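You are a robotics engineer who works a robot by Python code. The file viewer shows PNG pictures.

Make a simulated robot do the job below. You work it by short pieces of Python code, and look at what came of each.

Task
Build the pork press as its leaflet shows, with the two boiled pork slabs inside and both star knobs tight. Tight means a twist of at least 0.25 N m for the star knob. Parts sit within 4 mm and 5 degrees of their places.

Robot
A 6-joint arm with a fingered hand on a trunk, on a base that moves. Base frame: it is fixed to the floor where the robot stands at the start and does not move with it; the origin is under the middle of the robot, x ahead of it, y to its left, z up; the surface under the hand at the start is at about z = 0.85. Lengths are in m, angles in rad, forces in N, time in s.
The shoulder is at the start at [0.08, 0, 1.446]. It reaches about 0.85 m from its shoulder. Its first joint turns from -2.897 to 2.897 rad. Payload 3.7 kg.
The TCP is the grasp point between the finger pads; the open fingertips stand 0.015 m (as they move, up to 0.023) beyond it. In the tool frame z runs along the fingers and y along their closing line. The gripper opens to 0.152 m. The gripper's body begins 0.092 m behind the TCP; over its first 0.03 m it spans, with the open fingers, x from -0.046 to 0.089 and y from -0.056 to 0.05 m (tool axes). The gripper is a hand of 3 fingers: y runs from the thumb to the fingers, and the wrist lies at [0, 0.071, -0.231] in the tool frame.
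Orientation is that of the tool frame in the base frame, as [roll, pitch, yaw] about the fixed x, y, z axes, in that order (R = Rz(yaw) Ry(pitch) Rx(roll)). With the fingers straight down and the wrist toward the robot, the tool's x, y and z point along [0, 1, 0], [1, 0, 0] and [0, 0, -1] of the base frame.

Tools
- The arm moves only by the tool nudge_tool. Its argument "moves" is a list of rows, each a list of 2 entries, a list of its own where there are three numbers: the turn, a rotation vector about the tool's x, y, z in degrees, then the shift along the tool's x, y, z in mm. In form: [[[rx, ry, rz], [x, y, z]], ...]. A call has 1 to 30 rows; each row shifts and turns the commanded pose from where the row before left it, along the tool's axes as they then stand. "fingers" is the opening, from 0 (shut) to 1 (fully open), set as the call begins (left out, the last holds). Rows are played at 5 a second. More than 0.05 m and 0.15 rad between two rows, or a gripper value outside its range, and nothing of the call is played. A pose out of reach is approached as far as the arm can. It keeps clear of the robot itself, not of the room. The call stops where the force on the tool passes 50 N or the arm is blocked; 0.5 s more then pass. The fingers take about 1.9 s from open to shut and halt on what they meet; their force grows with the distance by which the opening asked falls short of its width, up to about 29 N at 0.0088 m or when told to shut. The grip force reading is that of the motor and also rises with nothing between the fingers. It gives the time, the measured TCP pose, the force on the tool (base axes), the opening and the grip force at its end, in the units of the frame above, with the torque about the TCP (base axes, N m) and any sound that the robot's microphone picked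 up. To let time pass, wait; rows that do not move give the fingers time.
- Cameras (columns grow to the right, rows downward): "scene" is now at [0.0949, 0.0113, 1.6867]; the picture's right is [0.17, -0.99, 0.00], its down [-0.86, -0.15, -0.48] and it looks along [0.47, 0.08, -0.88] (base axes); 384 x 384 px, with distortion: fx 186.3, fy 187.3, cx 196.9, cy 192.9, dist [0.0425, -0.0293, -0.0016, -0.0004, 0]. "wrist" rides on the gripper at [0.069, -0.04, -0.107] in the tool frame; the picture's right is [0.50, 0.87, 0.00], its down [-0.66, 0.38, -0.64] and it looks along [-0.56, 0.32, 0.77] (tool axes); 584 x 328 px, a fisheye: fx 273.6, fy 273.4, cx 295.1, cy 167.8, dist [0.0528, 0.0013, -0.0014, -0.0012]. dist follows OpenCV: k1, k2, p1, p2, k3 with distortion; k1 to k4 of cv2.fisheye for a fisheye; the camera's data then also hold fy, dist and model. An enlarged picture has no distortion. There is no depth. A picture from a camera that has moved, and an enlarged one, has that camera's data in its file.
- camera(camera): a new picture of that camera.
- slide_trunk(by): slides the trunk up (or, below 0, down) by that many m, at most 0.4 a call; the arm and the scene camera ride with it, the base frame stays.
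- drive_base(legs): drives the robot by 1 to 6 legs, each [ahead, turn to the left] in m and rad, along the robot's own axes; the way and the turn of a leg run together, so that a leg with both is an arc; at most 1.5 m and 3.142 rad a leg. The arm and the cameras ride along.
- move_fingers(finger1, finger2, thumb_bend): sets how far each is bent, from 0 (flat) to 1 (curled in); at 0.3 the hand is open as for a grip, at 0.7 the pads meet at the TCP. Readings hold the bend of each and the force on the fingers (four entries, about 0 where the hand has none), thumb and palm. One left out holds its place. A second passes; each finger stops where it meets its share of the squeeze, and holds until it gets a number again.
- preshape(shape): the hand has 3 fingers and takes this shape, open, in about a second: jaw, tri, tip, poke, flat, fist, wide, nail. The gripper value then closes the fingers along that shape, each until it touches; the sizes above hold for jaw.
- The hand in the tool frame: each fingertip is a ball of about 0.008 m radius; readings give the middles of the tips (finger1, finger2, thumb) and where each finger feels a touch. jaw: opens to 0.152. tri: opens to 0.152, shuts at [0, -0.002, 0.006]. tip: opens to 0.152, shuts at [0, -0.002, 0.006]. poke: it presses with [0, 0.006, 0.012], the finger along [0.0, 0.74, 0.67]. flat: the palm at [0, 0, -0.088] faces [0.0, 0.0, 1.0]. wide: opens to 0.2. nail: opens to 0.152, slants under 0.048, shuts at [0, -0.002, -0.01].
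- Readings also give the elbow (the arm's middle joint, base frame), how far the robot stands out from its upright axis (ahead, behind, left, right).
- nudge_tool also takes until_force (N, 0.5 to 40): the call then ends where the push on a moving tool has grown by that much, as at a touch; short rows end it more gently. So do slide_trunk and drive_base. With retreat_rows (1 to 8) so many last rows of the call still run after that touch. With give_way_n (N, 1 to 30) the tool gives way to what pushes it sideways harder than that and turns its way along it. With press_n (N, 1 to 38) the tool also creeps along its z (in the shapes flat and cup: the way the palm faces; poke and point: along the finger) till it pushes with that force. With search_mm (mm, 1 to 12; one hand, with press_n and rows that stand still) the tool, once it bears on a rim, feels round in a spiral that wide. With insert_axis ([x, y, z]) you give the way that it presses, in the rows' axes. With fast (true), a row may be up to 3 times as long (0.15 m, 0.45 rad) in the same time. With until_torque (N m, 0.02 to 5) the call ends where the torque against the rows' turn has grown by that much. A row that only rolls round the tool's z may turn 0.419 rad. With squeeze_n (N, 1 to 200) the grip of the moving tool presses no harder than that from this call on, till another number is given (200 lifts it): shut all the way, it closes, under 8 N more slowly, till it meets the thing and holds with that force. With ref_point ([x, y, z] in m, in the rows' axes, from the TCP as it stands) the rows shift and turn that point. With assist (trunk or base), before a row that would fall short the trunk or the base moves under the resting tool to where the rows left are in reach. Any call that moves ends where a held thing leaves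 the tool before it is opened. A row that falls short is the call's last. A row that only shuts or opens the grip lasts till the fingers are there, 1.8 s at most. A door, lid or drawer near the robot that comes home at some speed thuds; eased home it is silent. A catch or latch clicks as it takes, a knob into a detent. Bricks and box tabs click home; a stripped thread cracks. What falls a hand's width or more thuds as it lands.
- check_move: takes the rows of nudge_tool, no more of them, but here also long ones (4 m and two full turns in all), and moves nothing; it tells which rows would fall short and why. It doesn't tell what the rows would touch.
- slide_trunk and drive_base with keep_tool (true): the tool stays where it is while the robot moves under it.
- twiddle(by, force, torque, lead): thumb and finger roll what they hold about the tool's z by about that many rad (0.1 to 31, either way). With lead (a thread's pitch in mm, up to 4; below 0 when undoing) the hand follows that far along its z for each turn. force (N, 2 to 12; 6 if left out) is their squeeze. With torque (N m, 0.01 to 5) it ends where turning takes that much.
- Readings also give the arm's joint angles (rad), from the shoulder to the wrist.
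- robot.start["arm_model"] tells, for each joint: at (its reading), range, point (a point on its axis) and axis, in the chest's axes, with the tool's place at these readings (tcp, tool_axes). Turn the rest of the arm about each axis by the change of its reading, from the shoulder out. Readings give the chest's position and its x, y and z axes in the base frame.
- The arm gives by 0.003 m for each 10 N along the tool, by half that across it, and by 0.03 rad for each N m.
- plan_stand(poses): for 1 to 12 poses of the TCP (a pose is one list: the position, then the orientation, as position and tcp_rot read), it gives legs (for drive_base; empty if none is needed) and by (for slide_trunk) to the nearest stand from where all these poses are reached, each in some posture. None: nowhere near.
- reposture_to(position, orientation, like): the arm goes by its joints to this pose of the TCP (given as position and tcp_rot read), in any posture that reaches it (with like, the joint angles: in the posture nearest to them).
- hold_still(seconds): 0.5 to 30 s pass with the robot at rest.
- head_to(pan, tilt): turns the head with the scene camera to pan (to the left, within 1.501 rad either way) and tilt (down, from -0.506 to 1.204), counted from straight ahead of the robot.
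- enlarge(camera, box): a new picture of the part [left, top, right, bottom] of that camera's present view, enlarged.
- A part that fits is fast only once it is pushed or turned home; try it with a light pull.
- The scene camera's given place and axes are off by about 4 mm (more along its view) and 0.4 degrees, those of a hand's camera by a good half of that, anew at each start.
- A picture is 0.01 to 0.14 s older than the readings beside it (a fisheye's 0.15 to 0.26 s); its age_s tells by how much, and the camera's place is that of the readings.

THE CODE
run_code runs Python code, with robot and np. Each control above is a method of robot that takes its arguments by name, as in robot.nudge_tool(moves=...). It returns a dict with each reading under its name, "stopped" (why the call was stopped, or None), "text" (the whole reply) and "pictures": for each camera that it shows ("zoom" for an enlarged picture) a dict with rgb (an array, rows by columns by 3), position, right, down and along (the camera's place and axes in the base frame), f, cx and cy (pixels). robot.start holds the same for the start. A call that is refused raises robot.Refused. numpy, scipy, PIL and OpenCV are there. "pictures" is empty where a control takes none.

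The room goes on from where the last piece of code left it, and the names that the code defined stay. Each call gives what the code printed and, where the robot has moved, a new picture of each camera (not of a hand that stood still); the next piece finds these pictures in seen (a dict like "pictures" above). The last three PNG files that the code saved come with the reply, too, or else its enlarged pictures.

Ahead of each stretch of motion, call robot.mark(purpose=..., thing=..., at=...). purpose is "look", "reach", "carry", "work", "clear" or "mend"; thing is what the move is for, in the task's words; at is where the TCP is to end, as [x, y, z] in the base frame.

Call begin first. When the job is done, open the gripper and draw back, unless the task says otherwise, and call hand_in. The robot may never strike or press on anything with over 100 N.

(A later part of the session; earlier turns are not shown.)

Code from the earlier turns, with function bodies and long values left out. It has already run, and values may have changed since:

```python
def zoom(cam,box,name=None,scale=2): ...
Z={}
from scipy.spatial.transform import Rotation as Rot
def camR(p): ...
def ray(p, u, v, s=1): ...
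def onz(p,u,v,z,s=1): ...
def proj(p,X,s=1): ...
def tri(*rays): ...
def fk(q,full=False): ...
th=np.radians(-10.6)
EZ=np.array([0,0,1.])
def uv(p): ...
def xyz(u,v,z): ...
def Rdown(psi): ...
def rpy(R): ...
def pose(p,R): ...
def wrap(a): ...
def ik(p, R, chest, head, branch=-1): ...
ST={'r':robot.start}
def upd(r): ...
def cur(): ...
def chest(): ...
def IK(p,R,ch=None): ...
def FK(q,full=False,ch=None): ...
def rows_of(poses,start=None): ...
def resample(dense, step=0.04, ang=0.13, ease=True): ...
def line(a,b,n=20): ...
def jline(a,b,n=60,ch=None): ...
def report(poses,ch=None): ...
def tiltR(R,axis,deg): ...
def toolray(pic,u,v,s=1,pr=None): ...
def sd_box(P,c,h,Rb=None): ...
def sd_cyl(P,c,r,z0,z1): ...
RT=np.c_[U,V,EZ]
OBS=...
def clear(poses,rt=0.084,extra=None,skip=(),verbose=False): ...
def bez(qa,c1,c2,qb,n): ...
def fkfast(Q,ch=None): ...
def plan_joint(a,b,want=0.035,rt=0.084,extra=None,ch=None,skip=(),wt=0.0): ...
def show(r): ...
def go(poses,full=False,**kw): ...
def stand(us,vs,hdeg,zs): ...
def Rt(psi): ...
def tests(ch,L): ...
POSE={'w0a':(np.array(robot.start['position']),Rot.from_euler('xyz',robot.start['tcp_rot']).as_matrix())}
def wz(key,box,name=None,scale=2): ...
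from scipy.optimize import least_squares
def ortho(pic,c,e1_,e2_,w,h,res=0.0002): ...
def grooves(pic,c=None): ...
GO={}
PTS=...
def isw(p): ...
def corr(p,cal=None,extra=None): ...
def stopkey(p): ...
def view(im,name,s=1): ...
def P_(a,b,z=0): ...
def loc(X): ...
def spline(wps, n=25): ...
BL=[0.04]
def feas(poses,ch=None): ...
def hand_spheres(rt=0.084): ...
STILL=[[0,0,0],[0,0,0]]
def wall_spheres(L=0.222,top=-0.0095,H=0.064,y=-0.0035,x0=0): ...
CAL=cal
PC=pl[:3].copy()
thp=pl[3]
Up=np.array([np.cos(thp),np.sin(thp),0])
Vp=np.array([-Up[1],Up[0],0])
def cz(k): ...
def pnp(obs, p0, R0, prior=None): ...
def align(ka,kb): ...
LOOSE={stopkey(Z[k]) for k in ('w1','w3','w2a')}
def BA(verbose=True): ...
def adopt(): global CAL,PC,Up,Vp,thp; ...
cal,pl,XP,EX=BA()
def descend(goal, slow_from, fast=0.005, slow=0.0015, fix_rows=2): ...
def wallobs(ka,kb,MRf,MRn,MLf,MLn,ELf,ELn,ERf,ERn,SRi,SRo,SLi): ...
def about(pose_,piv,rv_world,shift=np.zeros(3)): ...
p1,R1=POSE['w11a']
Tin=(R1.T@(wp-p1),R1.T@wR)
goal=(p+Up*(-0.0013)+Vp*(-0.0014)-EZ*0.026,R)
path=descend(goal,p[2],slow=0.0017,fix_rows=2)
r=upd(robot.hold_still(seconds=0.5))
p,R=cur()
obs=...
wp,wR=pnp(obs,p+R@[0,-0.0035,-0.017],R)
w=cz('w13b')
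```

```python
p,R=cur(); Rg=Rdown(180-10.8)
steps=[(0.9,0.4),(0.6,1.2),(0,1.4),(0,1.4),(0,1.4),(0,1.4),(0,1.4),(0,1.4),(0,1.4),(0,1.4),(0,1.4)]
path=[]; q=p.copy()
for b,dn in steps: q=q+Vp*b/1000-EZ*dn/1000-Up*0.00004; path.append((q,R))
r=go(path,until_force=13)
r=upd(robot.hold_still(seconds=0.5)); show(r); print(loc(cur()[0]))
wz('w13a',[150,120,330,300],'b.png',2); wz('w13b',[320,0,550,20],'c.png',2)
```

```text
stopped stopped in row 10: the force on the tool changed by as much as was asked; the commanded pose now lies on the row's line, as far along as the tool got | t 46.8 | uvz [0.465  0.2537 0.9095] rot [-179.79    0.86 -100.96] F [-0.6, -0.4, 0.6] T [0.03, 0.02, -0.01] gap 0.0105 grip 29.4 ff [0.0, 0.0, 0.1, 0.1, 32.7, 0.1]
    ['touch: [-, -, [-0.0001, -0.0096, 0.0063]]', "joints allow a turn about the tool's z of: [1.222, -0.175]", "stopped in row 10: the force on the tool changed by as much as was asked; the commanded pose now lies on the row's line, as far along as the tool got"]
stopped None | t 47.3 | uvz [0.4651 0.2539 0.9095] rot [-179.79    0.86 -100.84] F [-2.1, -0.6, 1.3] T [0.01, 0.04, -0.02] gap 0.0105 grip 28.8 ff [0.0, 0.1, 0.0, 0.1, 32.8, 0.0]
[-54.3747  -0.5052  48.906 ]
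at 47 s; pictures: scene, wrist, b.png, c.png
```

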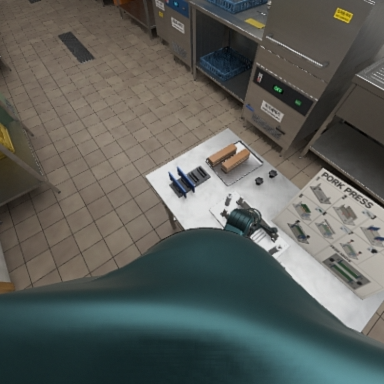

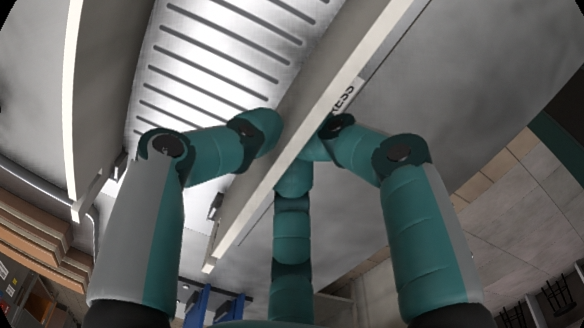

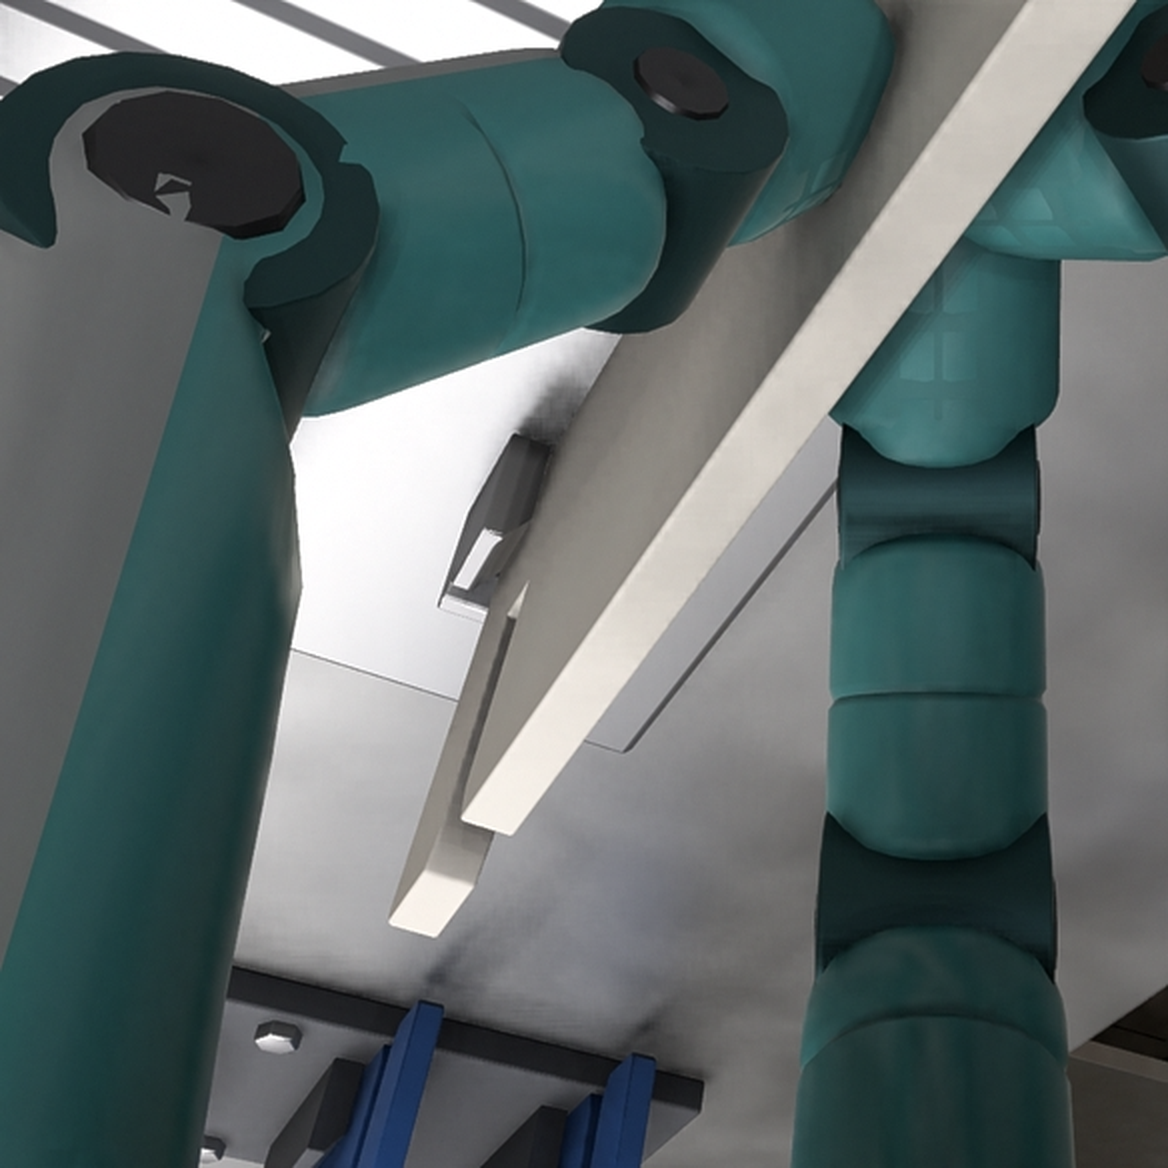

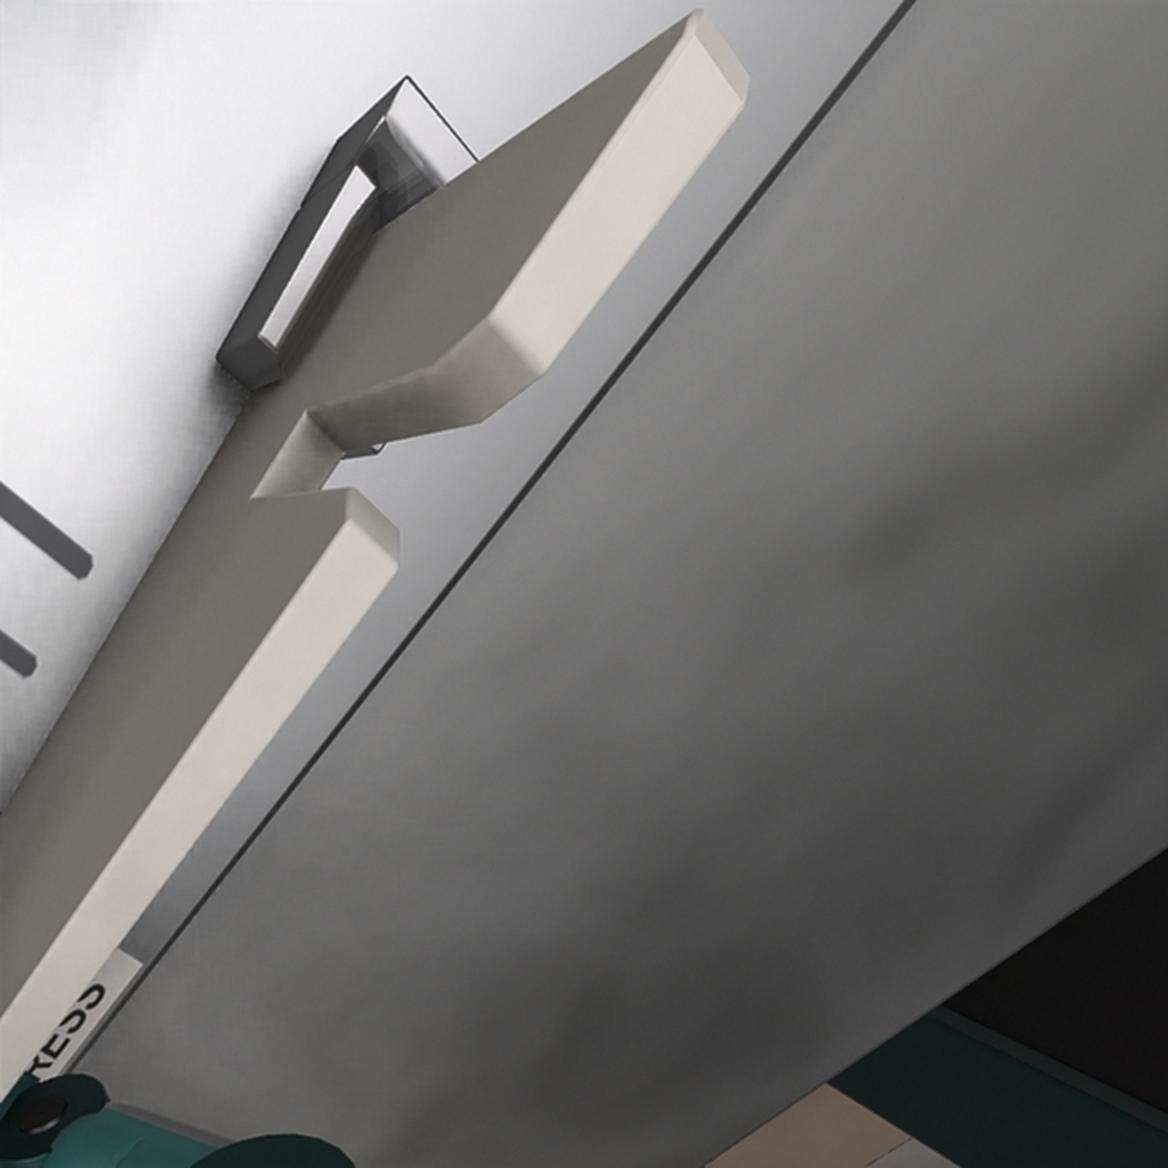

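```python
p,R=cur()
obs=wallobs('w13a','w13b',(346,519),(398,569),(461,819),(513,836),(388,922),(436,938),(693,36),(745,101),(251,499),(307,410),(528,581))
wp,wR=pnp(obs,p+R@[0,-0.0035,-0.017],R)
print('in tool',R.T@(wp-p)*1000,np.degrees(Rot.from_matrix(R.T@wR).as_rotvec()))
for m in [(111,0,64),(-111,0,64),(0,0,0)]: print(m,loc(wp+wR@np.array(m)/1000))
print('R stop',loc(onz(cz('w13b'),408,75,PC[2]+0.016,2)),'L stop',loc(onz(cz('w13a'),437,607,PC[2]+0.016,2)))
print(ST['r']['robot x, y, heading'],uv(chest()[0]),np.degrees(chest()[1]-th))
L2_=dict(b1=(.432,.606,(.91,1.0),180),b2=(.382,.606,(.91,1.0),180),bL=(.52,.34,(.91,1.0),90),bR=(.49,.16,(.91,1.0),90),bR2=(.55,.16,(.91,1.0),90),
 p1=(.688,.618,(.90,1.0),-90),p2=(.72,.548,(.90,1.0),-90),pf=(.541,.254,(.92,1.0),180),pn=(.499,.254,(.92,1.0),180),
 lid=(.405,-.04,(.88,1.0),175),bar=(.513,-.092,(.87,1.0),182),k1=(.727,.386,(.88,1.0),-140),k2=(.812,.376,(.88,1.0),-150),kL=(.52,.392,(.98,1.02),-135),kR=(.52,.117,(.98,1.02),180))
for s in [(0.24,0.42,0,1.416),(0.25,0.41,0,1.446)]:
    print(s); tests(stand(*s),L2_)
```

```text
res [ 0.5  0.   1.3 -0.2 -1.1  0.6 -0.7  0.3  0.7 -1.   1.3 -2.  -1.9 -4.9  0.6  2.7  0.7 -1.  -1.2  2.1 -0.5  3.5] sd [0.1298 0.1166 0.1701] [0.3333 0.1323 0.0694]
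in tool [ -1.8794  -7.4093 -17.4116] [-1.5651  1.5604 -0.0495]
(111, 0, 64) [ -48.2454 -110.6535    3.7499]
(-111, 0, 64) [-48.8477 111.3291   1.0363]
(0, 0, 0) [-47.0305   1.124   66.3703]
R stop [ -40.0735 -118.7349   16.    ] L stop [-39.6982 120.2628  16.    ]
[0.1339, 0.0846, 0.569] [0.1161 0.1067 1.4184] 42.883548306040886
(0.24, 0.42, 0, 1.416)
b1     m0.41 dr0.253 q5 -1.53 q6 -2.25 | m0.15 dr0.318 q5 -1.86 q6 -2.47
b2     m0.35 dr0.267 q5 -1.64 q6 -2.08 | m0.06 dr0.335 q5 -1.95 q6 -2.34
bL     m0.16 dr0.214 q5 -1.84 q6 -1.85 | m-0.09 dr0.271 q5 -2.10 q6 -2.12
bR     m0.52 dr0.190 q5 -1.49 q6 -2.30 | m0.23 dr0.243 q5 -1.78 q6 -2.48
bR2    m0.51 dr0.151 q5 -1.50 q6 -2.20 | m0.24 dr0.199 q5 -1.77 q6 -2.38
p1     m0.53 dr0.061 q5 -1.47 q6 1.85 | m0.26 dr0.106 q5 -1.75 q6 2.07
p2     m0.48 dr0.046 q5 -1.53 q6 1.69 | m0.20 dr0.089 q5 -1.80 q6 1.92
pf     m0.43 dr0.218 q5 -1.41 q6 2.57 | m0.30 dr0.268 q5 -1.70 q6 2.69
pn     m0.46 dr0.242 q5 -1.45 q6 2.49 | m0.24 dr0.295 q5 -1.75 q6 2.63
lid    m0.60 dr0.052 q5 -1.41 q6 1.82 | m0.27 dr0.108 q5 -1.74 q6 2.08
bar    m0.20 dr-0.029 q5 -1.06 q6 1.57 | m0.55 dr0.024 q5 -1.46 q6 1.92
k1     m0.78 dr0.071 q5 -1.23 q6 2.19 | m0.42 dr0.130 q5 -1.59 q6 2.40
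k2     m0.50 dr0.007 q5 -0.85 q6 2.19 | m0.53 dr0.058 q5 -1.31 q6 2.47
kL     m0.17 dr0.289 q5 -1.83 q6 2.33 | m0.03 dr0.313 q5 -1.97 q6 2.45
kR     m0.33 dr0.185 q5 -1.68 q6 2.37 | m0.21 dr0.203 q5 -1.80 q6 2.45
(0.25, 0.41, 0, 1.446)
b1     m0.52 dr0.227 q5 -1.47 q6 -2.14 | m0.23 dr0.295 q5 -1.77 q6 -2.35
b2     m0.43 dr0.239 q5 -1.58 q6 -1.97 | m0.13 dr0.309 q5 -1.87 q6 -2.20
bL     m0.22 dr0.199 q5 -1.78 q6 -1.75 | m-0.03 dr0.262 q5 -2.04 q6 -2.01
bR     m0.61 dr0.179 q5 -1.40 q6 -2.24 | m0.31 dr0.238 q5 -1.70 q6 -2.42
bR2    m0.58 dr0.143 q5 -1.43 q6 -2.14 | m0.31 dr0.197 q5 -1.70 q6 -2.32
p1     m0.63 dr0.050 q5 -1.38 q6 1.81 | m0.34 dr0.100 q5 -1.67 q6 2.03
p2     m0.57 dr0.037 q5 -1.44 q6 1.65 | m0.27 dr0.086 q5 -1.73 q6 1.89
pf     m0.47 dr0.207 q5 -1.31 q6 2.54 | m0.35 dr0.262 q5 -1.60 q6 2.65
pn     m0.51 dr0.228 q5 -1.34 q6 2.44 | m0.27 dr0.287 q5 -1.64 q6 2.58
lid    m0.66 dr0.044 q5 -1.35 q6 1.74 | m0.31 dr0.107 q5 -1.70 q6 2.02
bar    m0.20 dr-0.034 q5 -1.03 q6 1.52 | m0.58 dr0.026 q5 -1.43 q6 1.88
k1     m0.85 dr0.063 q5 -1.14 q6 2.15 | m0.49 dr0.127 q5 -1.51 q6 2.38
k2     m0.27 dr0.000 q5 -0.69 q6 2.05 | m0.54 dr0.058 q5 -1.25 q6 2.46
kL     m0.29 dr0.278 q5 -1.72 q6 2.28 | m0.15 dr0.305 q5 -1.86 q6 2.38
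kR     m0.40 dr0.182 q5 -1.61 q6 2.32 | m0.28 dr0.202 q5 -1.73 q6 2.40
at 47 s; pictures: none, as the robot has not moved
```

```python
p,R=cur()
robot.mark(purpose='clear',thing='second long wall',at=list(map(float,p+[0,0,0.115])))
r=go([STILL],fingers=0.21)
a=cur(); r=go(resample(line(a,(a[0]+[0,0,0.06],a[1])),step=0.025))
r=upd(robot.slide_trunk(by=0.057)); show(r); print(r['trunk travel left (down, up)'])
OBS['wallN']=lambda P:sd_box(P,P_(-0.049,0,0.032),np.array([0.003,0.111,0.032]),np.c_[Up,Vp,EZ])
def simdrive(legs):
    c,h=chest(); o=c.copy(); p,R=cur(); out=[]; h0=h
    rel=(Rot.from_euler('z',-h).apply(p-c),Rot.from_euler('z',-h).as_matrix()@R)
    for d,t in legs:
        for i in range(20):
            h+=t/40; o=o+d/20*np.array([np.cos(h),np.sin(h),0]); h+=t/40
            Q=Rot.from_euler('z',h).as_matrix(); out.append((o+Q@rel[0],Q@rel[1]))
        print('origin',uv(o),np.degrees(h-th),'tcp',uv(out[-1][0]))
    return out
hd=np.degrees(chest()[1]-th)
legs=[[0,float(np.radians(87.5-hd))],[0.252,0],[0.07,float(np.radians(-87.5))]]
sw=simdrive(legs); cl=clear(sw,0.025); print(cl)
if min(v[0] for v in cl.values())>0.02:
    robot.mark(purpose='reach',thing='blue end wall',at=list(map(float,xyz(0.432,0.606,0.91))))
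    r=upd(robot.drive_base(legs=legs)); print(r['text']); print(uv(chest()[0]),np.degrees(chest()[1]-th))
```

```text
stopped None | t 48.7 | uvz [0.4663 0.2555 0.9079] rot [-179.68    0.86 -100.84] F [-0.9, 0.0, -0.1] T [-0.03, -0.01, 0.02] gap 0.0329 grip 0.1 ff [0.0, 0.0, 0.0, 0.0, 0.0, 0.0]
    ['mean force: [-0.31, -0.01, 0.66]', "joints allow a turn about the tool's z of: [1.222, -0.175]"]
stopped None | t 50.0 | uvz [0.4664 0.2568 0.9688] rot [ 179.91    1.09 -100.78] F [-0.5, 0.6, -0.9] T [-0.02, -0.03, -0.02] gap 0.0322 grip 0.0 ff [0.1, 0.0, 0.0, 0.1, 0.0, 0.0]
    ["joints allow a turn about the tool's z of: [0.873, -0.175]"]
stopped None | t 51.2 | uvz [0.4663 0.2568 1.0238] rot [ 179.79    1.09 -100.78] F [0.1, -0.1, 0.4] T [-0.04, 0.02, -0.01] gap 0.0322 grip 0.0 ff [0.0, 0.0, 0.0, 0.0, 0.1, 0.0]
[-0.836, 0.004]
origin [0.1158 0.1072 1.4751] 87.50000000000003 tcp [0.2603 0.4598 1.0238]
origin [0.1268 0.359  1.4751] 87.50000000000003 tcp [0.2713 0.7116 1.0238]
origin [0.1726 0.4028 1.4751] 2.3854160110976374e-14 tcp [0.5312 0.2739 1.0238]
{'table': (0.1524, 0), 'leaflet': (0.1339, 58), 'postR': (0.1328, 59), 'postL': (0.0325, 54), 'rack': (0.0834, 44), 'pork': (0.1238, 51), 'clips': (0.1267, 55), 'wallF': (0.0832, 56), 'wallN': (0.0831, 2)}
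clock: 59.1
position: [0.5696, 0.1726, 1.0246]
tcp_rot: [3.139, 0.018, -2.509]
ft_force: [-0.1, 0.1, -0.3]
ft_torque: [0.02, -0.03, 0.01]
finger_gap: 0.0322
grasp_force: 0.1
shape: jaw
bend: [0.62, 0.62, 0.61]
finger forces: [0.0, 0.0, 0.0, 0.0, 0.1, 0.1]
fingertips: [[0.021, 0.0122, 0.0062], [-0.0208, 0.0127, 0.006], [-0.0005, -0.0233, 0.0058]]
joint angles: [0.361, -0.08, 0.0, 2.276, -0.234, -1.536, -2.815]
elbow: [0.3263, 0.3464, 1.1299]
trunk travel left (down, up): [-0.835, 0.005]
robot x, y, heading: [0.2422, 0.3694, -0.185]
stands out: [0.415, 0.268, 0.304, 0.304]
chest position: [0.2415, 0.3657, 1.4741]
chest axes: [[0.9828, -0.1844, 0.0002], [0.1844, 0.9828, -0.0001], [-0.0001, 0.0001, 1.0]]
head pan, tilt: [0.173, 1.068]
[0.1701 0.4039 1.4741] -0.026694934494582958
at 59 s; pictures: scene, wrist
```

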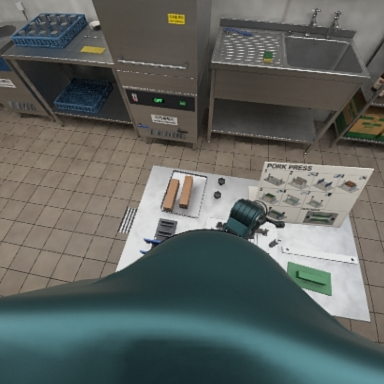

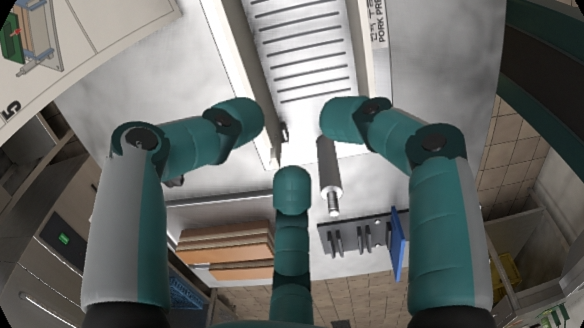

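```python
r=upd(robot.hold_still(seconds=0.8)); show(r)
wz('w14',[0,0,584,328],'a.png',2); wz('w14a',[240,60,400,230],'b.png',2); wz('w14b',[200,0,440,10],'c.png',2); wz('w14c',[160,200,420,320])
Z['s3pork']=zoom('scene',[156,162,236,242]); Z['s3right']=zoom('scene',[268,220,368,320])
for k in ('w14','w14b'):
    GO[k]=grooves(corr(Z[k])); print(k,sorted(GO[k]))
    for i in sorted(GO[k])[::3]: print('   ',i,round((i-5.5)*pl[4]*1000,1),[loc(onz(corr(Z[k]),*e,PC[2]))[:2] for e in GO[k][i]])
```

```text
stopped None | t 59.9 | uvz [0.5282 0.2741 1.0245] rot [ 179.74    0.92 -143.64] F [0.5, -0.4, -0.2] T [-0.02, 0.01, -0.03] gap 0.0322 grip 0.0 ff [0.0, 0.1, 0.0, 0.0, 0.1, 0.1]
w14 [0, 1, 2, 3, 4, 5, 6, 7, 8, 9, 10, 11]
    0 -75.2 [array([ 37.708 , -74.5596]), array([-39.3702, -74.5555])]
    3 -34.2 [array([ 37.5048, -34.0239]), array([-39.7888, -34.0322])]
    6 6.8 [array([36.9633,  6.4637]), array([-39.1582,   6.5046])]
    9 47.8 [array([38.274 , 47.3351]), array([-40.3011,  47.4174])]
w14b [0, 1, 2, 3, 4, 5, 6, 7, 8, 9, 10, 11]
    0 -75.2 [array([ 37.5113, -74.5837]), array([-39.5562, -74.6677])]
    3 -34.2 [array([ 37.3308, -34.0978]), array([-39.5373, -34.0677])]
    6 6.8 [array([37.1102,  6.4175]), array([-39.3577,   6.4196])]
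    9 47.8 [array([37.3279, 47.2374]), array([-39.5938,  47.3122])]
at 60 s; pictures: scene, wrist, a.png, b.png, c.png
```

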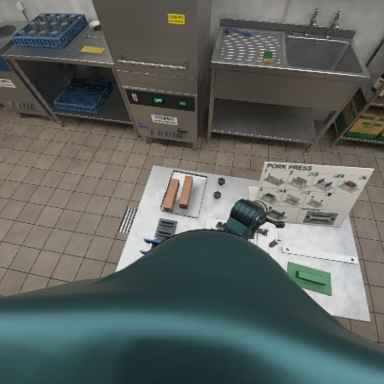

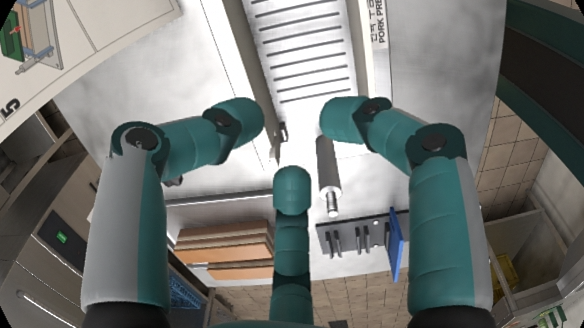

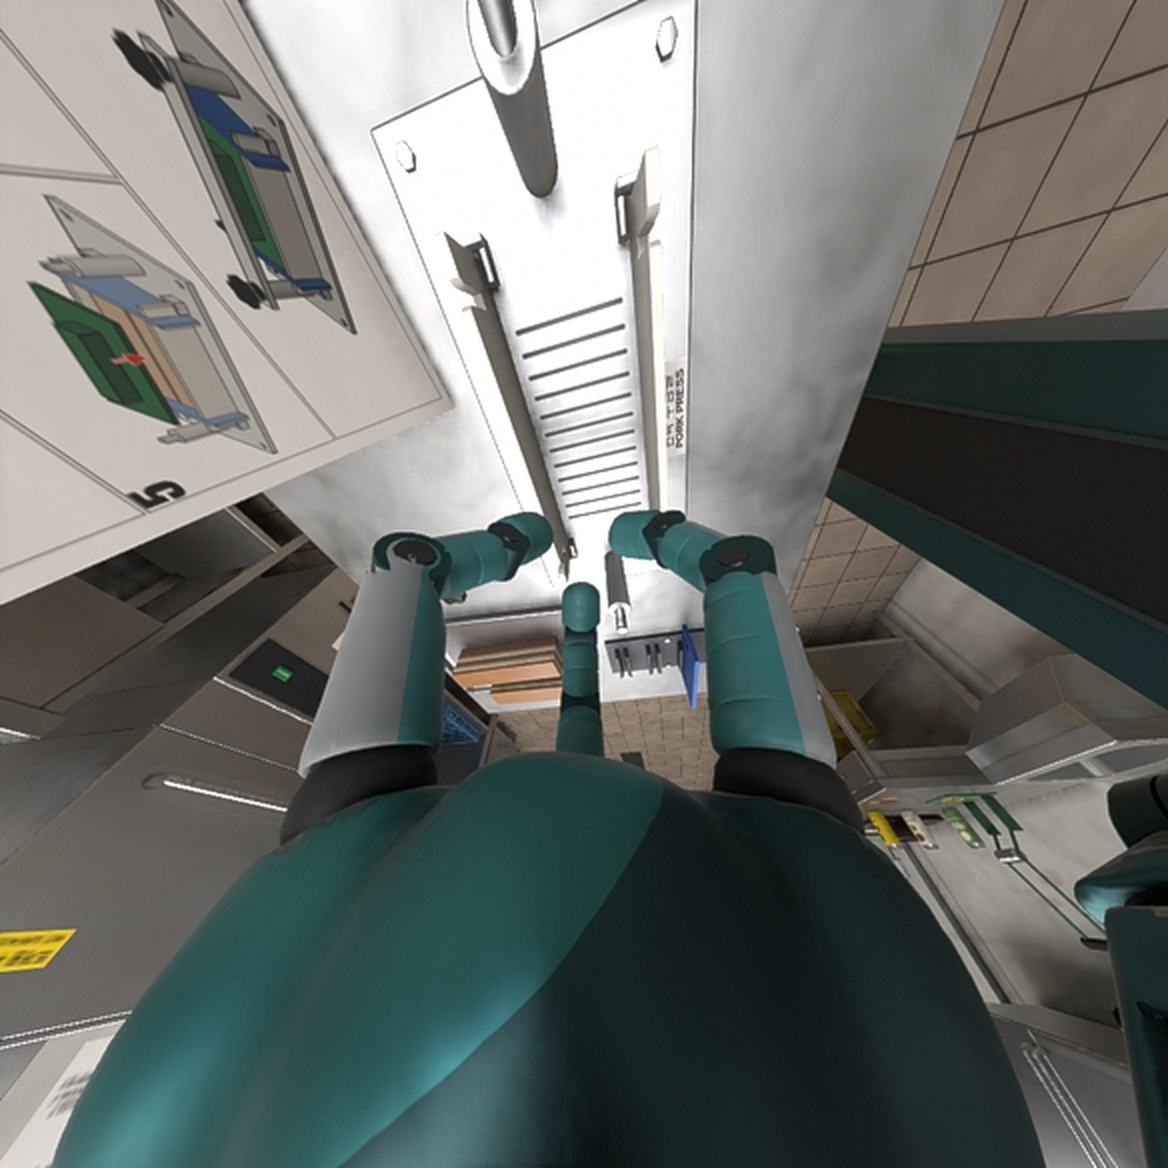

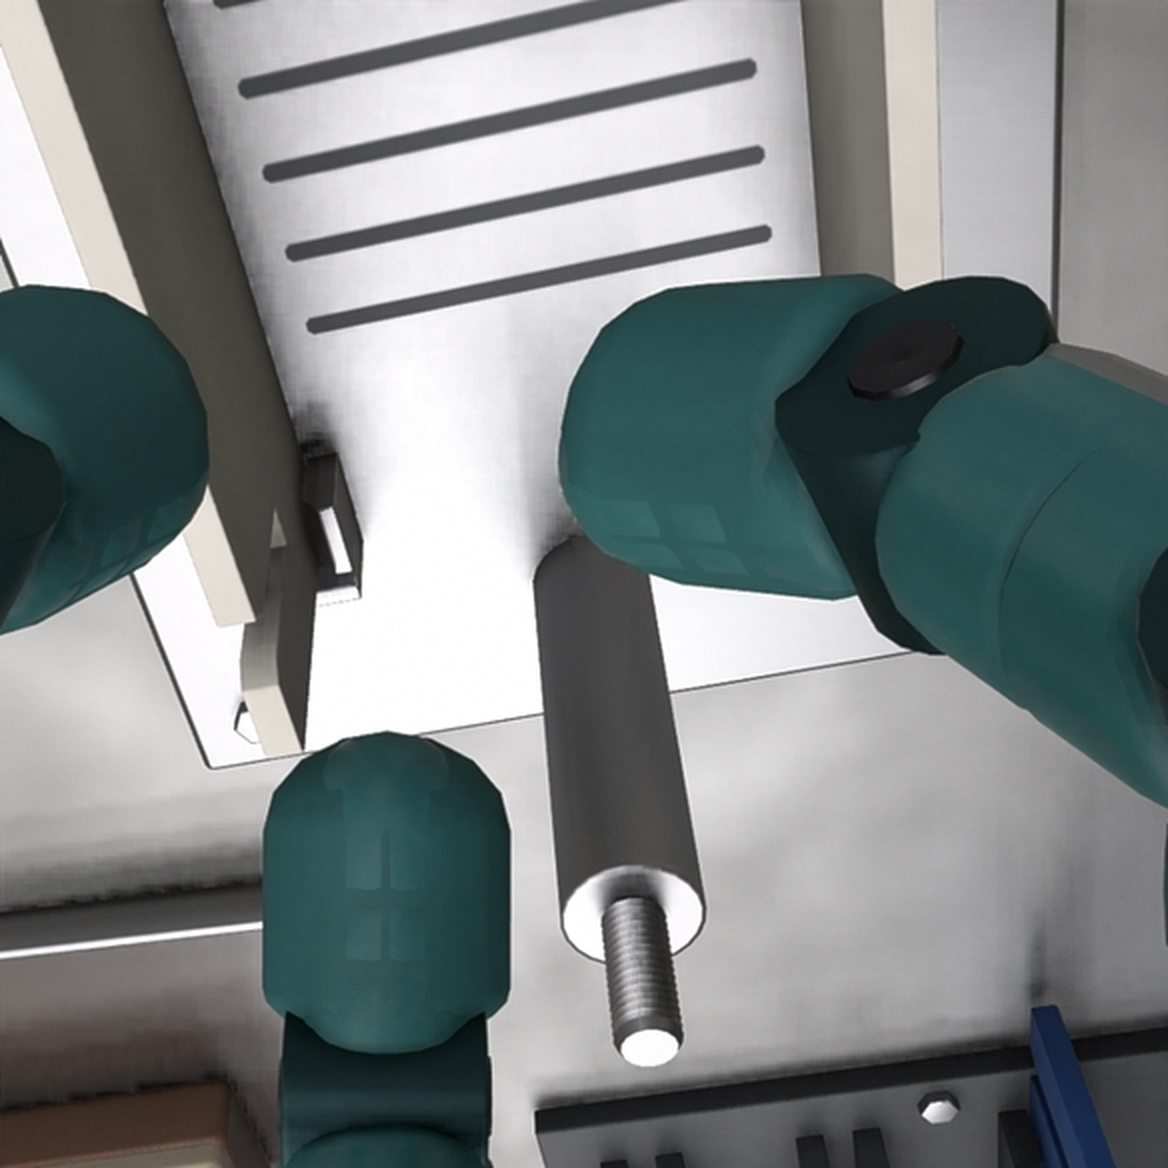

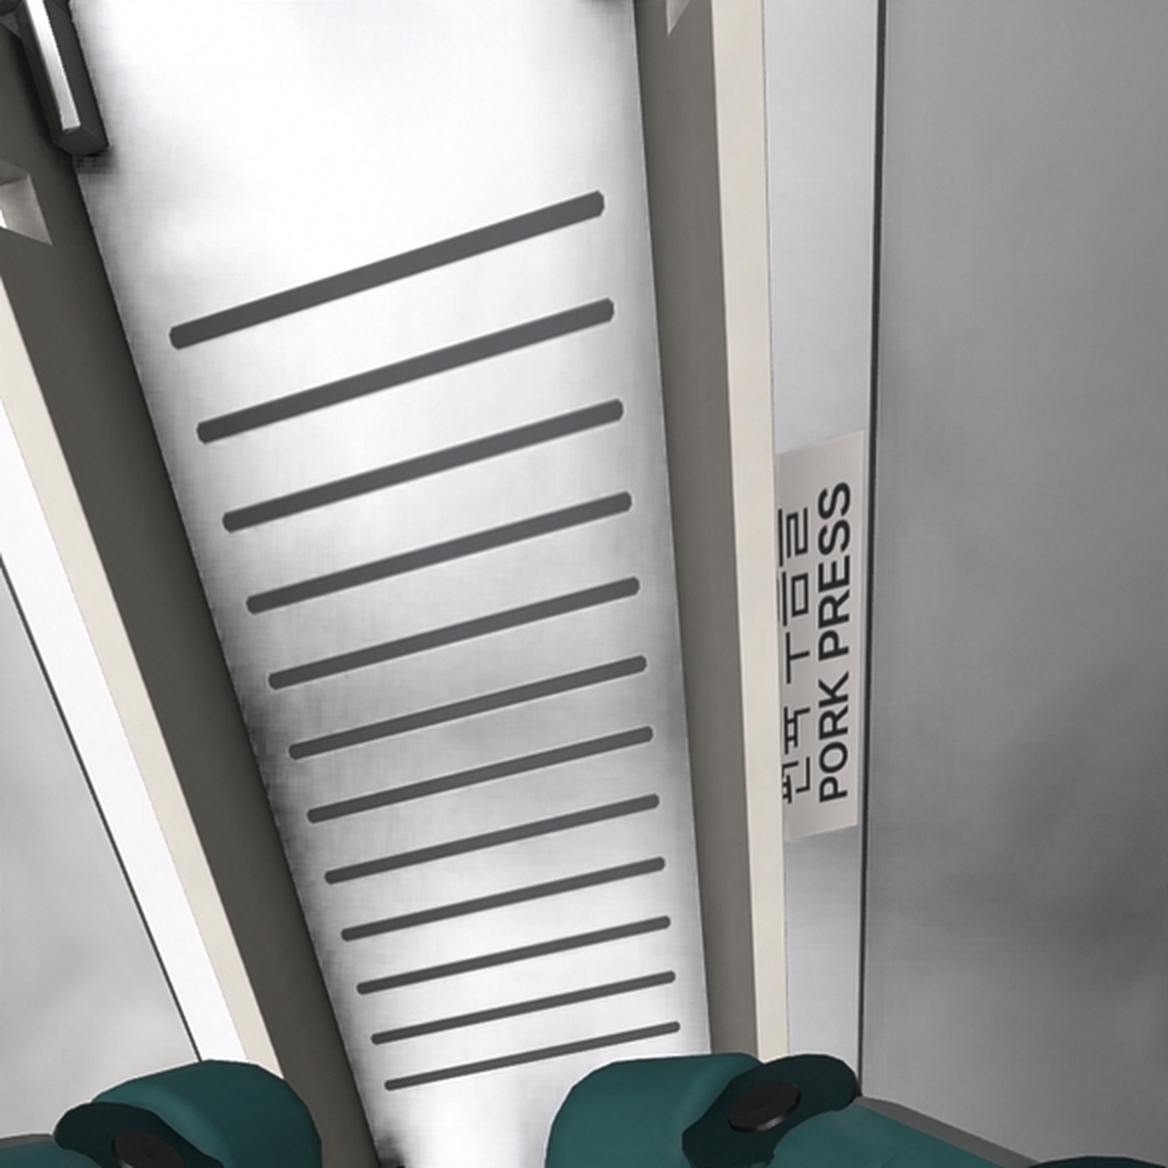

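```python
del GO['w14']
PTS['studL']['w14a']=(650,1047,2); PTS['shL']['w14a']=(633,915,2); PTS['cFL']['w14a']=(208,767,2)
PTS['boltFR']['w14']=(405,155,2); PTS['boltNR']['w14']=(667,36,2); PTS['cFR']['w14']=(371,130,2)
GO['w11']={i:v for i,v in grooves(corr(Z['w11'])).items() if i<8}
del PTS['shR']['w0a']; del PTS['shR']['w6c']
def BA(verbose=True,sp=6e-4,sr=2.5e-3):
    names=list(PTS); X0=np.array([tri(*[ray(corr(Z[k]),*o) for k,o in PTS[n].items()])[0] for n in names])
    keys=sorted({stopkey(Z[k]) for k in list(GO)+[k for n in PTS for k in PTS[n]]})
    SG=np.array([[3e-3]*3+[1e-2]*3 if k in LOOSE else ([sp]*3+[sr]*3 if k[0] else [4e-4]*3+[1e-3]*3) for k in keys])
    def unpack(x):
        cal=dict(scene=x[:6],wrist=x[6:12],px=x[12]); pl=x[13:19]; ex=x[19:19+6*len(keys)].reshape(-1,6); X=x[19+6*len(keys):].reshape(-1,3); return cal,pl,ex,X
    KI={k:keys.index(stopkey(Z[k])) for k in list(GO)+[k for n in PTS for k in PTS[n]]}
    def res(x,det=False):
        cal,pl,ex,X=unpack(x); out=[]; C={}; D={}
        def cam(k):
            if k not in C: C[k]=corr(Z[k],cal,ex[KI[k]])
            return C[k]
        Up=np.array([np.cos(pl[3]),np.sin(pl[3]),0]);Vp=np.array([-Up[1],Up[0],0])
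        for k,g in GO.items():
            if not g: continue
            M=np.array([pl[:3]+Vp*(i-5.5)*pl[4]+Up*s*pl[5] for i in g for s in (1,-1)])
            e=(proj(cam(k),M)-np.concatenate([g[i] for i in g])); out.append(e.ravel()/0.5); D[k]=np.sqrt((e**2).mean())
        for n,P in zip(names,X):
            for k,(a,b,s) in PTS[n].items():
                e=(proj(cam(k),P,s)[0]-(a,b))/s; out.append(e/(max(1.0,Z[k]['f']/300) if isw(Z[k]) else 0.6)); D[n+'/'+k]=np.linalg.norm(e)
        out+=[x[:3]/0.004,x[3:6]/0.007,x[6:9]/0.002,x[9:12]/0.0045,[(x[12]+0.27)/0.1],(ex/SG).ravel()]
        return D if det else np.concatenate(out)
    x0=np.r_[CAL['scene'],CAL['wrist'],CAL['px'],PC,th,0.0136,0.0385,np.zeros(6*len(keys)),X0.ravel()]
    s=least_squares(res,x0,x_scale='jac',loss='soft_l1',f_scale=2,max_nfev=15)
    cal,pl,ex,X=unpack(s.x); cov=np.linalg.inv(s.jac.T@s.jac); sd=np.sqrt(np.diag(cov))
    if verbose:
        print('cost',s.cost,len(s.fun)); 
        for k,sl in (('scene',slice(0,6)),('wrist',slice(6,12))): print(k,cal[k][:3]*1000,np.degrees(cal[k][3:]),'sd',sd[sl][:3]*1000,np.degrees(sd[sl][3:]))
        print('px',cal['px'],'plate',uv(pl[:3]),np.degrees(pl[3]),pl[4:],'sd',sd[13:16]*1000,np.degrees(sd[16]))
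        print({k:round(float(v),2) for k,v in res(s.x,True).items() if v>1.5})
        for k,e in zip(keys,ex): print([float(z) for z in k],(e[:3]*1000).round(1),np.degrees(e[3:]).round(2))
    return cal,pl,dict(zip(names,X)),dict(zip(keys,ex))
cal,pl,XP,EX=BA(); adopt()
for n in ('studL','studR','shL','shR','b1TR','b1TL','barH1','boltFL','boltNR'): print(n,uv(XP[n]),loc(XP[n]).round(1))
OBS['rack']=lambda P:sd_box(P,xyz(0.412,0.606,0.887),np.array([0.029,0.07,0.037]),RT)
a=cur(); Rw=Rdown(180-10.8)
hv=(xyz(0.437-0.0048,0.606,0.962),Rw)
BL[0]=0.04
d=spline([a,(hv[0]+[0,0,0.058],Rw),hv]); print(clear(d,0.025),feas(d))
path=resample(d,step=0.035); path+=[path[-1]]*3
r=go(path)
wz('w15',[0,0,584,328]); wz('w15a',[200,10,420,230],'a.png',2); wz('w15b',[0,0,260,60])
```

```text
cost 54.02284271319625 543
scene [-0.5825 -3.0984 -5.0149] [-0.2455  0.2322  0.1912] sd [1.4858 2.0968 2.4768] [0.1223 0.1051 0.131 ]
wrist [1.0451 1.3299 3.773 ] [ 0.0856  0.0382 -0.0323] sd [0.4924 1.5358 1.8503] [0.1031 0.1192 0.1272]
px -0.31524106062924173 plate [0.5194 0.2541 0.861 ] -10.917147872075287 [0.0136 0.0386] sd [0.4838 0.4431 2.4881] 0.1341663979415882
{'shL/w6a': 2.0, 'cFR/w0a': 2.37, 'w2MRf/w4': 1.5}
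[0.0, 0.095, 0.011, 1.687] [0.  0.  0.1] [0.01 0.01 0.02]
[0.0, 0.204, 0.142, 1.687] [-0.  -0.  -0.1] [-0.01 -0.   -0.01]
[1.0, 0.424, 0.085, 1.149] [ 0.6 -0.7 -1.4] [-0.1  -0.4   0.28]
[1.0, 0.497, 0.04, 1.03] [ 0.1 -0.2  0.3] [-0.02  0.05  0.05]
[1.0, 0.527, 0.09, 1.039] [-0.1 -0.2  0. ] [ 0.   -0.03  0.01]
[1.0, 0.536, 0.097, 1.13] [-0.3  0.4 -0.5] [-0.06 -0.04 -0.07]
[1.0, 0.629, 0.068, 1.056] [0.4 0.2 1. ] [0.08 0.02 0.01]
[1.0, 0.658, 0.416, 1.082] [-1.2  0.  -1. ] [ 0.1  -0.    0.13]
[1.0, 0.662, 0.419, 1.023] [ 0.1 -0.  -0.2] [ 0.03  0.04 -0.04]
studL [0.5201 0.3918 0.9715] [ -0.1 137.7 110.4]
studR [0.5188 0.1168 0.9718] [   0.2 -137.3  110.8]
shL [0.5204 0.3914 0.9468] [  0.3 137.3  85.8]
shR [0.5189 0.1166 0.9462] [   0.3 -137.5   85.2]
b1TR [0.4341 0.536  0.9228] [-86.9 281.4  61.8]
b1TL [0.4341 0.6749 0.9227] [-87.6 420.4  61.7]
barH1 [0.5115 0.0453 0.8626] [  -6.7 -208.8    1.6]
boltFL [0.5905 0.4091 0.8632] [ 70.2 155.4   2.2]
boltNR [0.4484 0.0992 0.8632] [ -70.2 -155.3    2.2]
{'table': (0.091, 74), 'leaflet': (0.139, 0), 'postR': (0.1326, 0), 'postL': (0.0318, 10), 'rack': (0.022, 74), 'pork': (0.1354, 74), 'clips': (0.1257, 10), 'wallF': (0.0853, 0), 'wallN': (0.0819, 9)} (np.float64(0.121), np.float64(0.2429))
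stopped None | t 63.1 | uvz [0.4317 0.6074 0.9616] rot [ 179.91    0.11 -100.84] F [0.0, 0.1, -0.6] T [0.02, -0.01, 0.01] gap 0.0322 grip 0.1 ff [0.1, 0.1, 0.0, 0.1, 0.0, 0.1]
    ['mean force: [-0.56, 0.45, -0.11]', "joints allow a turn about the tool's z of: [0.698, -0.698]"]
at 63 s; pictures: scene, wrist, a.png
```

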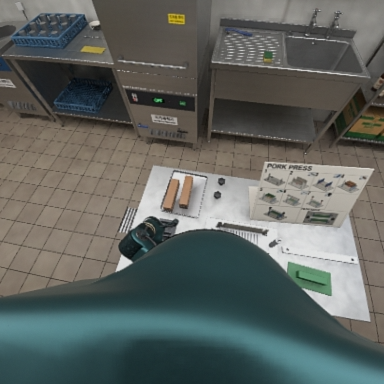

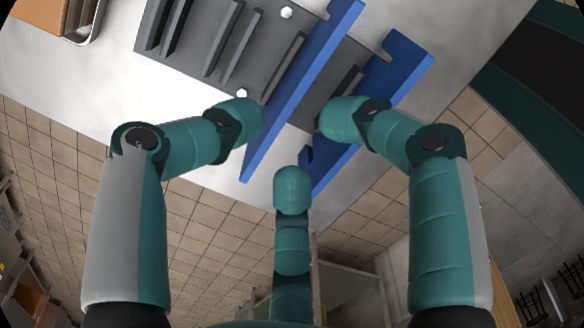

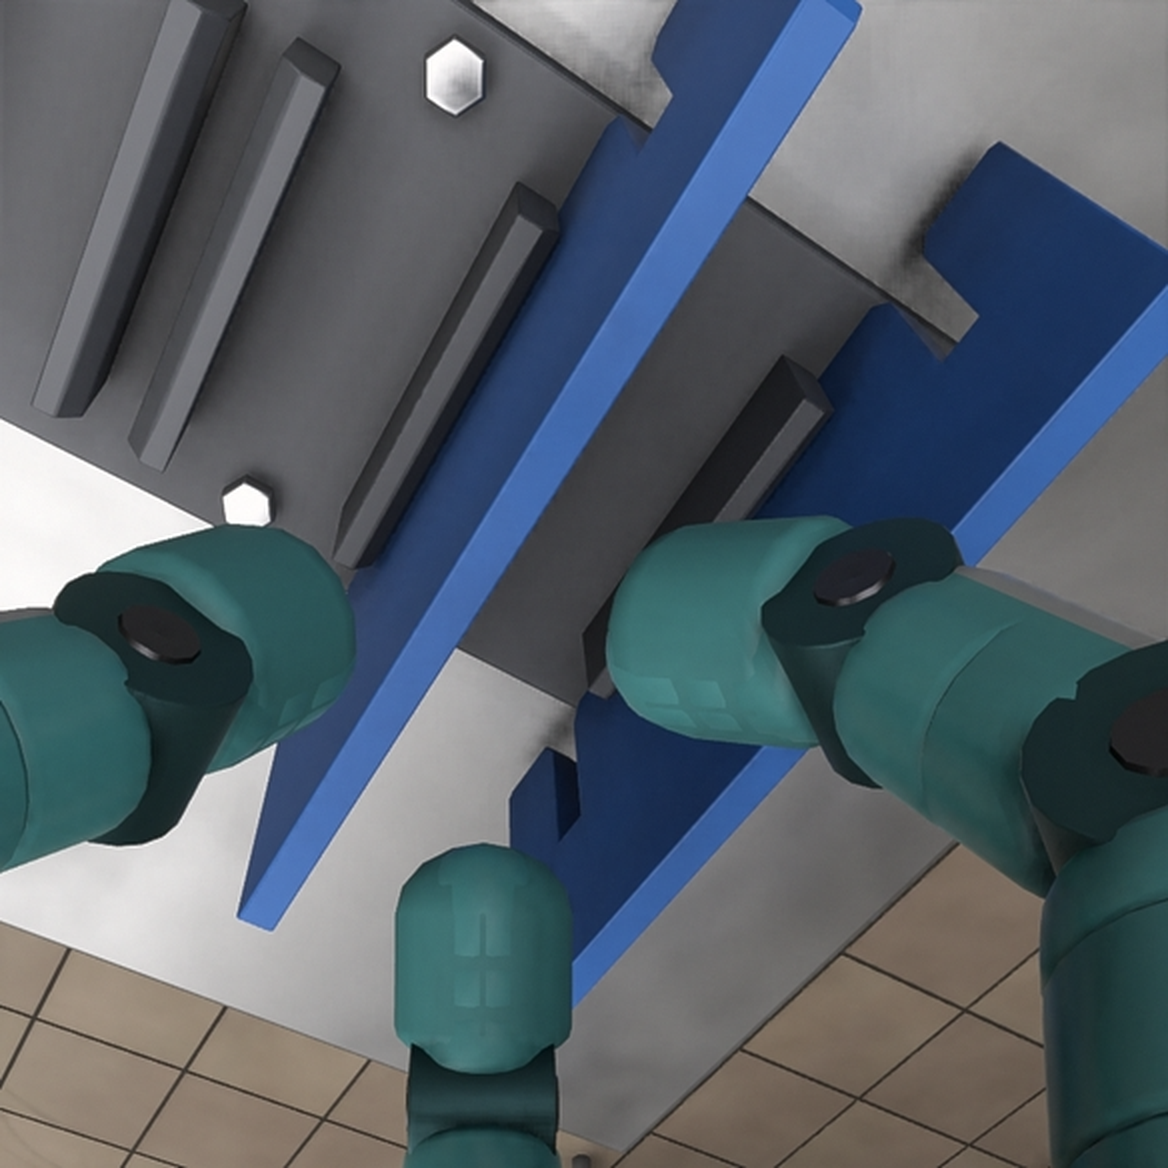

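```python
w=cz('w15a'); zt=PC[2]+0.064
print([uv(onz(w,*q,zt,2)) for q in [(237,916),(274,931),(855,25),(801,0)]])
print('b2 top',[uv(onz(w,*q,zt,2)) for q in [(1167,288),(951,527),(576,1004),(572,961)]])
def onplane(pic,q,P0,n,s=2):
    o,d=ray(pic,*q,s); return o+d*((P0-o)@n)/(d@n)
P0=onz(w,951,527,zt,2)
for n,q in dict(sRo=(978,316),sRi=(944,360),mRo=(925,255),mRo2=(926,232),mRi=(890,304),mRi2=(874,308),BR=(1001,141),sLi=(580,815),sLo=(560,841),BL=(510,797),mLo=(548,747)).items(): print(n,uv(onplane(w,q,P0,Up))-[0,0.6055,PC[2]])
```

```text
[array([0.4409, 0.6742, 0.925 ]), array([0.4347, 0.6743, 0.925 ]), array([0.4341, 0.5372, 0.925 ]), array([0.4398, 0.5382, 0.925 ])]
b2 top [array([0.3894, 0.5388, 0.925 ]), array([0.3903, 0.5709, 0.925 ]), array([0.3848, 0.6649, 0.925 ]), array([0.3907, 0.6567, 0.925 ])]
sRo [ 0.3902 -0.0522  0.0326]
sRi [ 0.3902 -0.0456  0.0329]
mRo [ 0.3902 -0.0527  0.0048]
mRo2 [ 0.3901 -0.0549 -0.0005]
mRi [ 0.3902 -0.0448  0.0053]
mRi2 [ 0.3902 -0.0426  0.001 ]
BR [ 0.3901 -0.0695  0.002 ]
sLi [0.3907 0.0457 0.0324]
sLo [0.3907 0.0524 0.0326]
BL [0.3908 0.0693 0.0004]
mLo [0.3908 0.0544 0.0008]
at 63 s; pictures: none, as the robot has not moved
```

```python
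def Rp(psi): return Rdown(psi+np.degrees(thp))
g=(xyz(0.4324,0.6057,0.912),Rdown(180-10.8))
up=(g[0]+[0,0,0.05],g[1])
hv=(P_(0,0.0975,0.051+0.074),Rp(90))
ws=wall_spheres(L=0.139,top=-0.013,y=-0.0065)
OBS['rack']=lambda P:np.minimum(sd_box(P,xyz(0.3875,0.606,0.89),np.array([0.003,0.07,0.035]),RT),sd_box(P,xyz(0.46,0.606,0.865),np.array([0.1,0.03,0.015]),RT))
BL[0]=0.025
d=spline([g,(g[0]+[0,0,0.085],g[1]),(xyz(0.43,0.46,1.0),Rp(150)),(P_(-0.05,0.085,0.138),Rp(100)),(hv[0]+[0,0,0.006],hv[1]),hv])
print(clear(d[30:],0.012,ws),feas(d)); report(resample(d,step=0.035))
```

```text
{'table': (0.0744, 0), 'leaflet': (0.1418, 191), 'postR': (0.1648, 115), 'postL': (-0.0062, 90), 'rack': (0.0446, 0), 'pork': (0.1241, 71), 'clips': (0.0533, 191), 'wallF': (0.009, 191), 'wallN': (0.009, 191)} (np.float64(0.031), np.float64(0.2032))
[0.4324 0.6057 0.929 ] psi 169 tilt 0 [-1.07 -0.2   0.    2.   -0.6  -1.45 -2.11] m 0.56 dr 0.217
[0.4324 0.6057 0.9631] psi 169 tilt 0 [-1.07 -0.18  0.    2.12 -0.6  -1.56 -2.18] m 0.45 dr 0.244
[0.4322 0.5958 0.9938] psi 167 tilt nan [-1.05 -0.17  0.    2.23 -0.61 -1.67 -2.24] m 0.33 dr 0.272
[0.4317 0.5624 0.9979] psi 160 tilt nan [-0.99 -0.23  0.    2.3  -0.63 -1.71 -2.2 ] m 0.27 dr 0.288
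[0.4311 0.5284 0.9986] psi 153 tilt 0 [-0.91 -0.29  0.    2.35 -0.65 -1.72 -2.17] m 0.21 dr 0.301
[0.4306 0.4943 0.9993] psi 146 tilt 0 [-0.8  -0.35  0.    2.39 -0.65 -1.72 -2.15] m 0.17 dr 0.312
[0.4316 0.4639 0.9998] psi 139 tilt 0 [-0.67 -0.39  0.    2.42 -0.65 -1.71 -2.14] m 0.15 dr 0.319
[0.4359 0.4425 0.9998] psi 132 tilt 0 [-0.56 -0.39  0.    2.42 -0.66 -1.71 -2.13] m 0.14 dr 0.319
[0.4416 0.4248 0.9997] psi 125 tilt nan [-0.46 -0.37  0.    2.41 -0.67 -1.73 -2.11] m 0.15 dr 0.317
[0.4474 0.4074 0.9996] psi 117 tilt nan [-0.37 -0.35  0.    2.4  -0.68 -1.76 -2.09] m 0.17 dr 0.313
[0.4532 0.3899 0.9994] psi 110 tilt nan [-0.27 -0.32  0.    2.38 -0.69 -1.78 -2.08] m 0.19 dr 0.308
[0.459  0.3724 0.9993] psi 103 tilt nan [-0.18 -0.29  0.    2.35 -0.7  -1.81 -2.06] m 0.20 dr 0.301
[0.4654 0.3555 0.999 ] psi 96 tilt nan [-0.1  -0.25  0.    2.32 -0.71 -1.84 -2.03] m 0.17 dr 0.293
[0.479  0.3448 0.9976] psi 88 tilt 0 [-0.05 -0.18  0.    2.26 -0.74 -1.89 -1.98] m 0.12 dr 0.278
[0.5084 0.3488 0.9936] psi 81 tilt nan [-0.06 -0.08  0.    2.14 -0.77 -1.96 -1.89] m 0.05 dr 0.249
[0.52   0.3516 0.986 ] psi 79 tilt 0 [-0.07 -0.04  0.    2.07 -0.77 -1.96 -1.83] m 0.04 dr 0.233
at 63 s; pictures: none, as the robot has not moved
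```

```python
def report(poses,ch=None):
    for p,R in poses:
        q,m,dr=IK(p,R,ch); print(uv(p),'psi %.0f tilt %.0f'%(np.degrees(np.arctan2(R[1,1],R[0,1])-thp),np.degrees(np.arccos(np.clip(-R[2,2],-1,1)))),np.round(q,2),'m %.2f dr %.3f'%(m,dr))
def carry1(g): return spline([g,(g[0]+[0,0,0.085],g[1]),(xyz(0.425,0.46,1.0),Rp(150)),(P_(-0.092,0.092,0.140),Rp(98)),(hv[0]+[0,0,0.010],hv[1]),hv])
BL[0]=0.03
d=carry1(g); cl=clear(d[30:],0.012,ws); print(cl,feas(d))
def grip(extra=2,**kw):
    r=go([STILL],fingers=0.0,**kw)
    if extra: r=go([STILL]*extra)
    print(r['fingertips']); return r
if cl['postL'][0]>0.012 and feas(d)[0]>0.02:
    a=cur(); r=go(resample(spline([a,(g[0]+[0,0,0.03],g[1]),g]),step=0.015))
    r=grip()
    GB=cur(); wz('w16a',[200,10,440,250])
    if r['grasp_force']>20:
        d=carry1(cur()); path=resample(d[:25],step=0.015,ease=False)+resample(d[24:],step=0.03); path+=[path[-1]]*3
        robot.mark(purpose='carry',thing='blue end wall',at=list(map(float,hv[0]-[0,0,0.074])))
        r=go(path); print(r['fingertips'],loc(cur()[0]))
        wz('w17',[0,0,584,328]); wz('w17a',[200,0,440,240],'a.png',2); wz('w17b',[300,0,460,20],'b.png',2)
```

```text
{'table': (0.0712, 0), 'leaflet': (0.1418, 191), 'postR': (0.1665, 191), 'postL': (0.0097, 96), 'rack': (0.0441, 0), 'pork': (0.1349, 63), 'clips': (0.0533, 191), 'wallF': (0.009, 191), 'wallN': (0.009, 191)} (np.float64(0.018), np.float64(0.2032))
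at 63 s; pictures: none, as the robot has not moved
```

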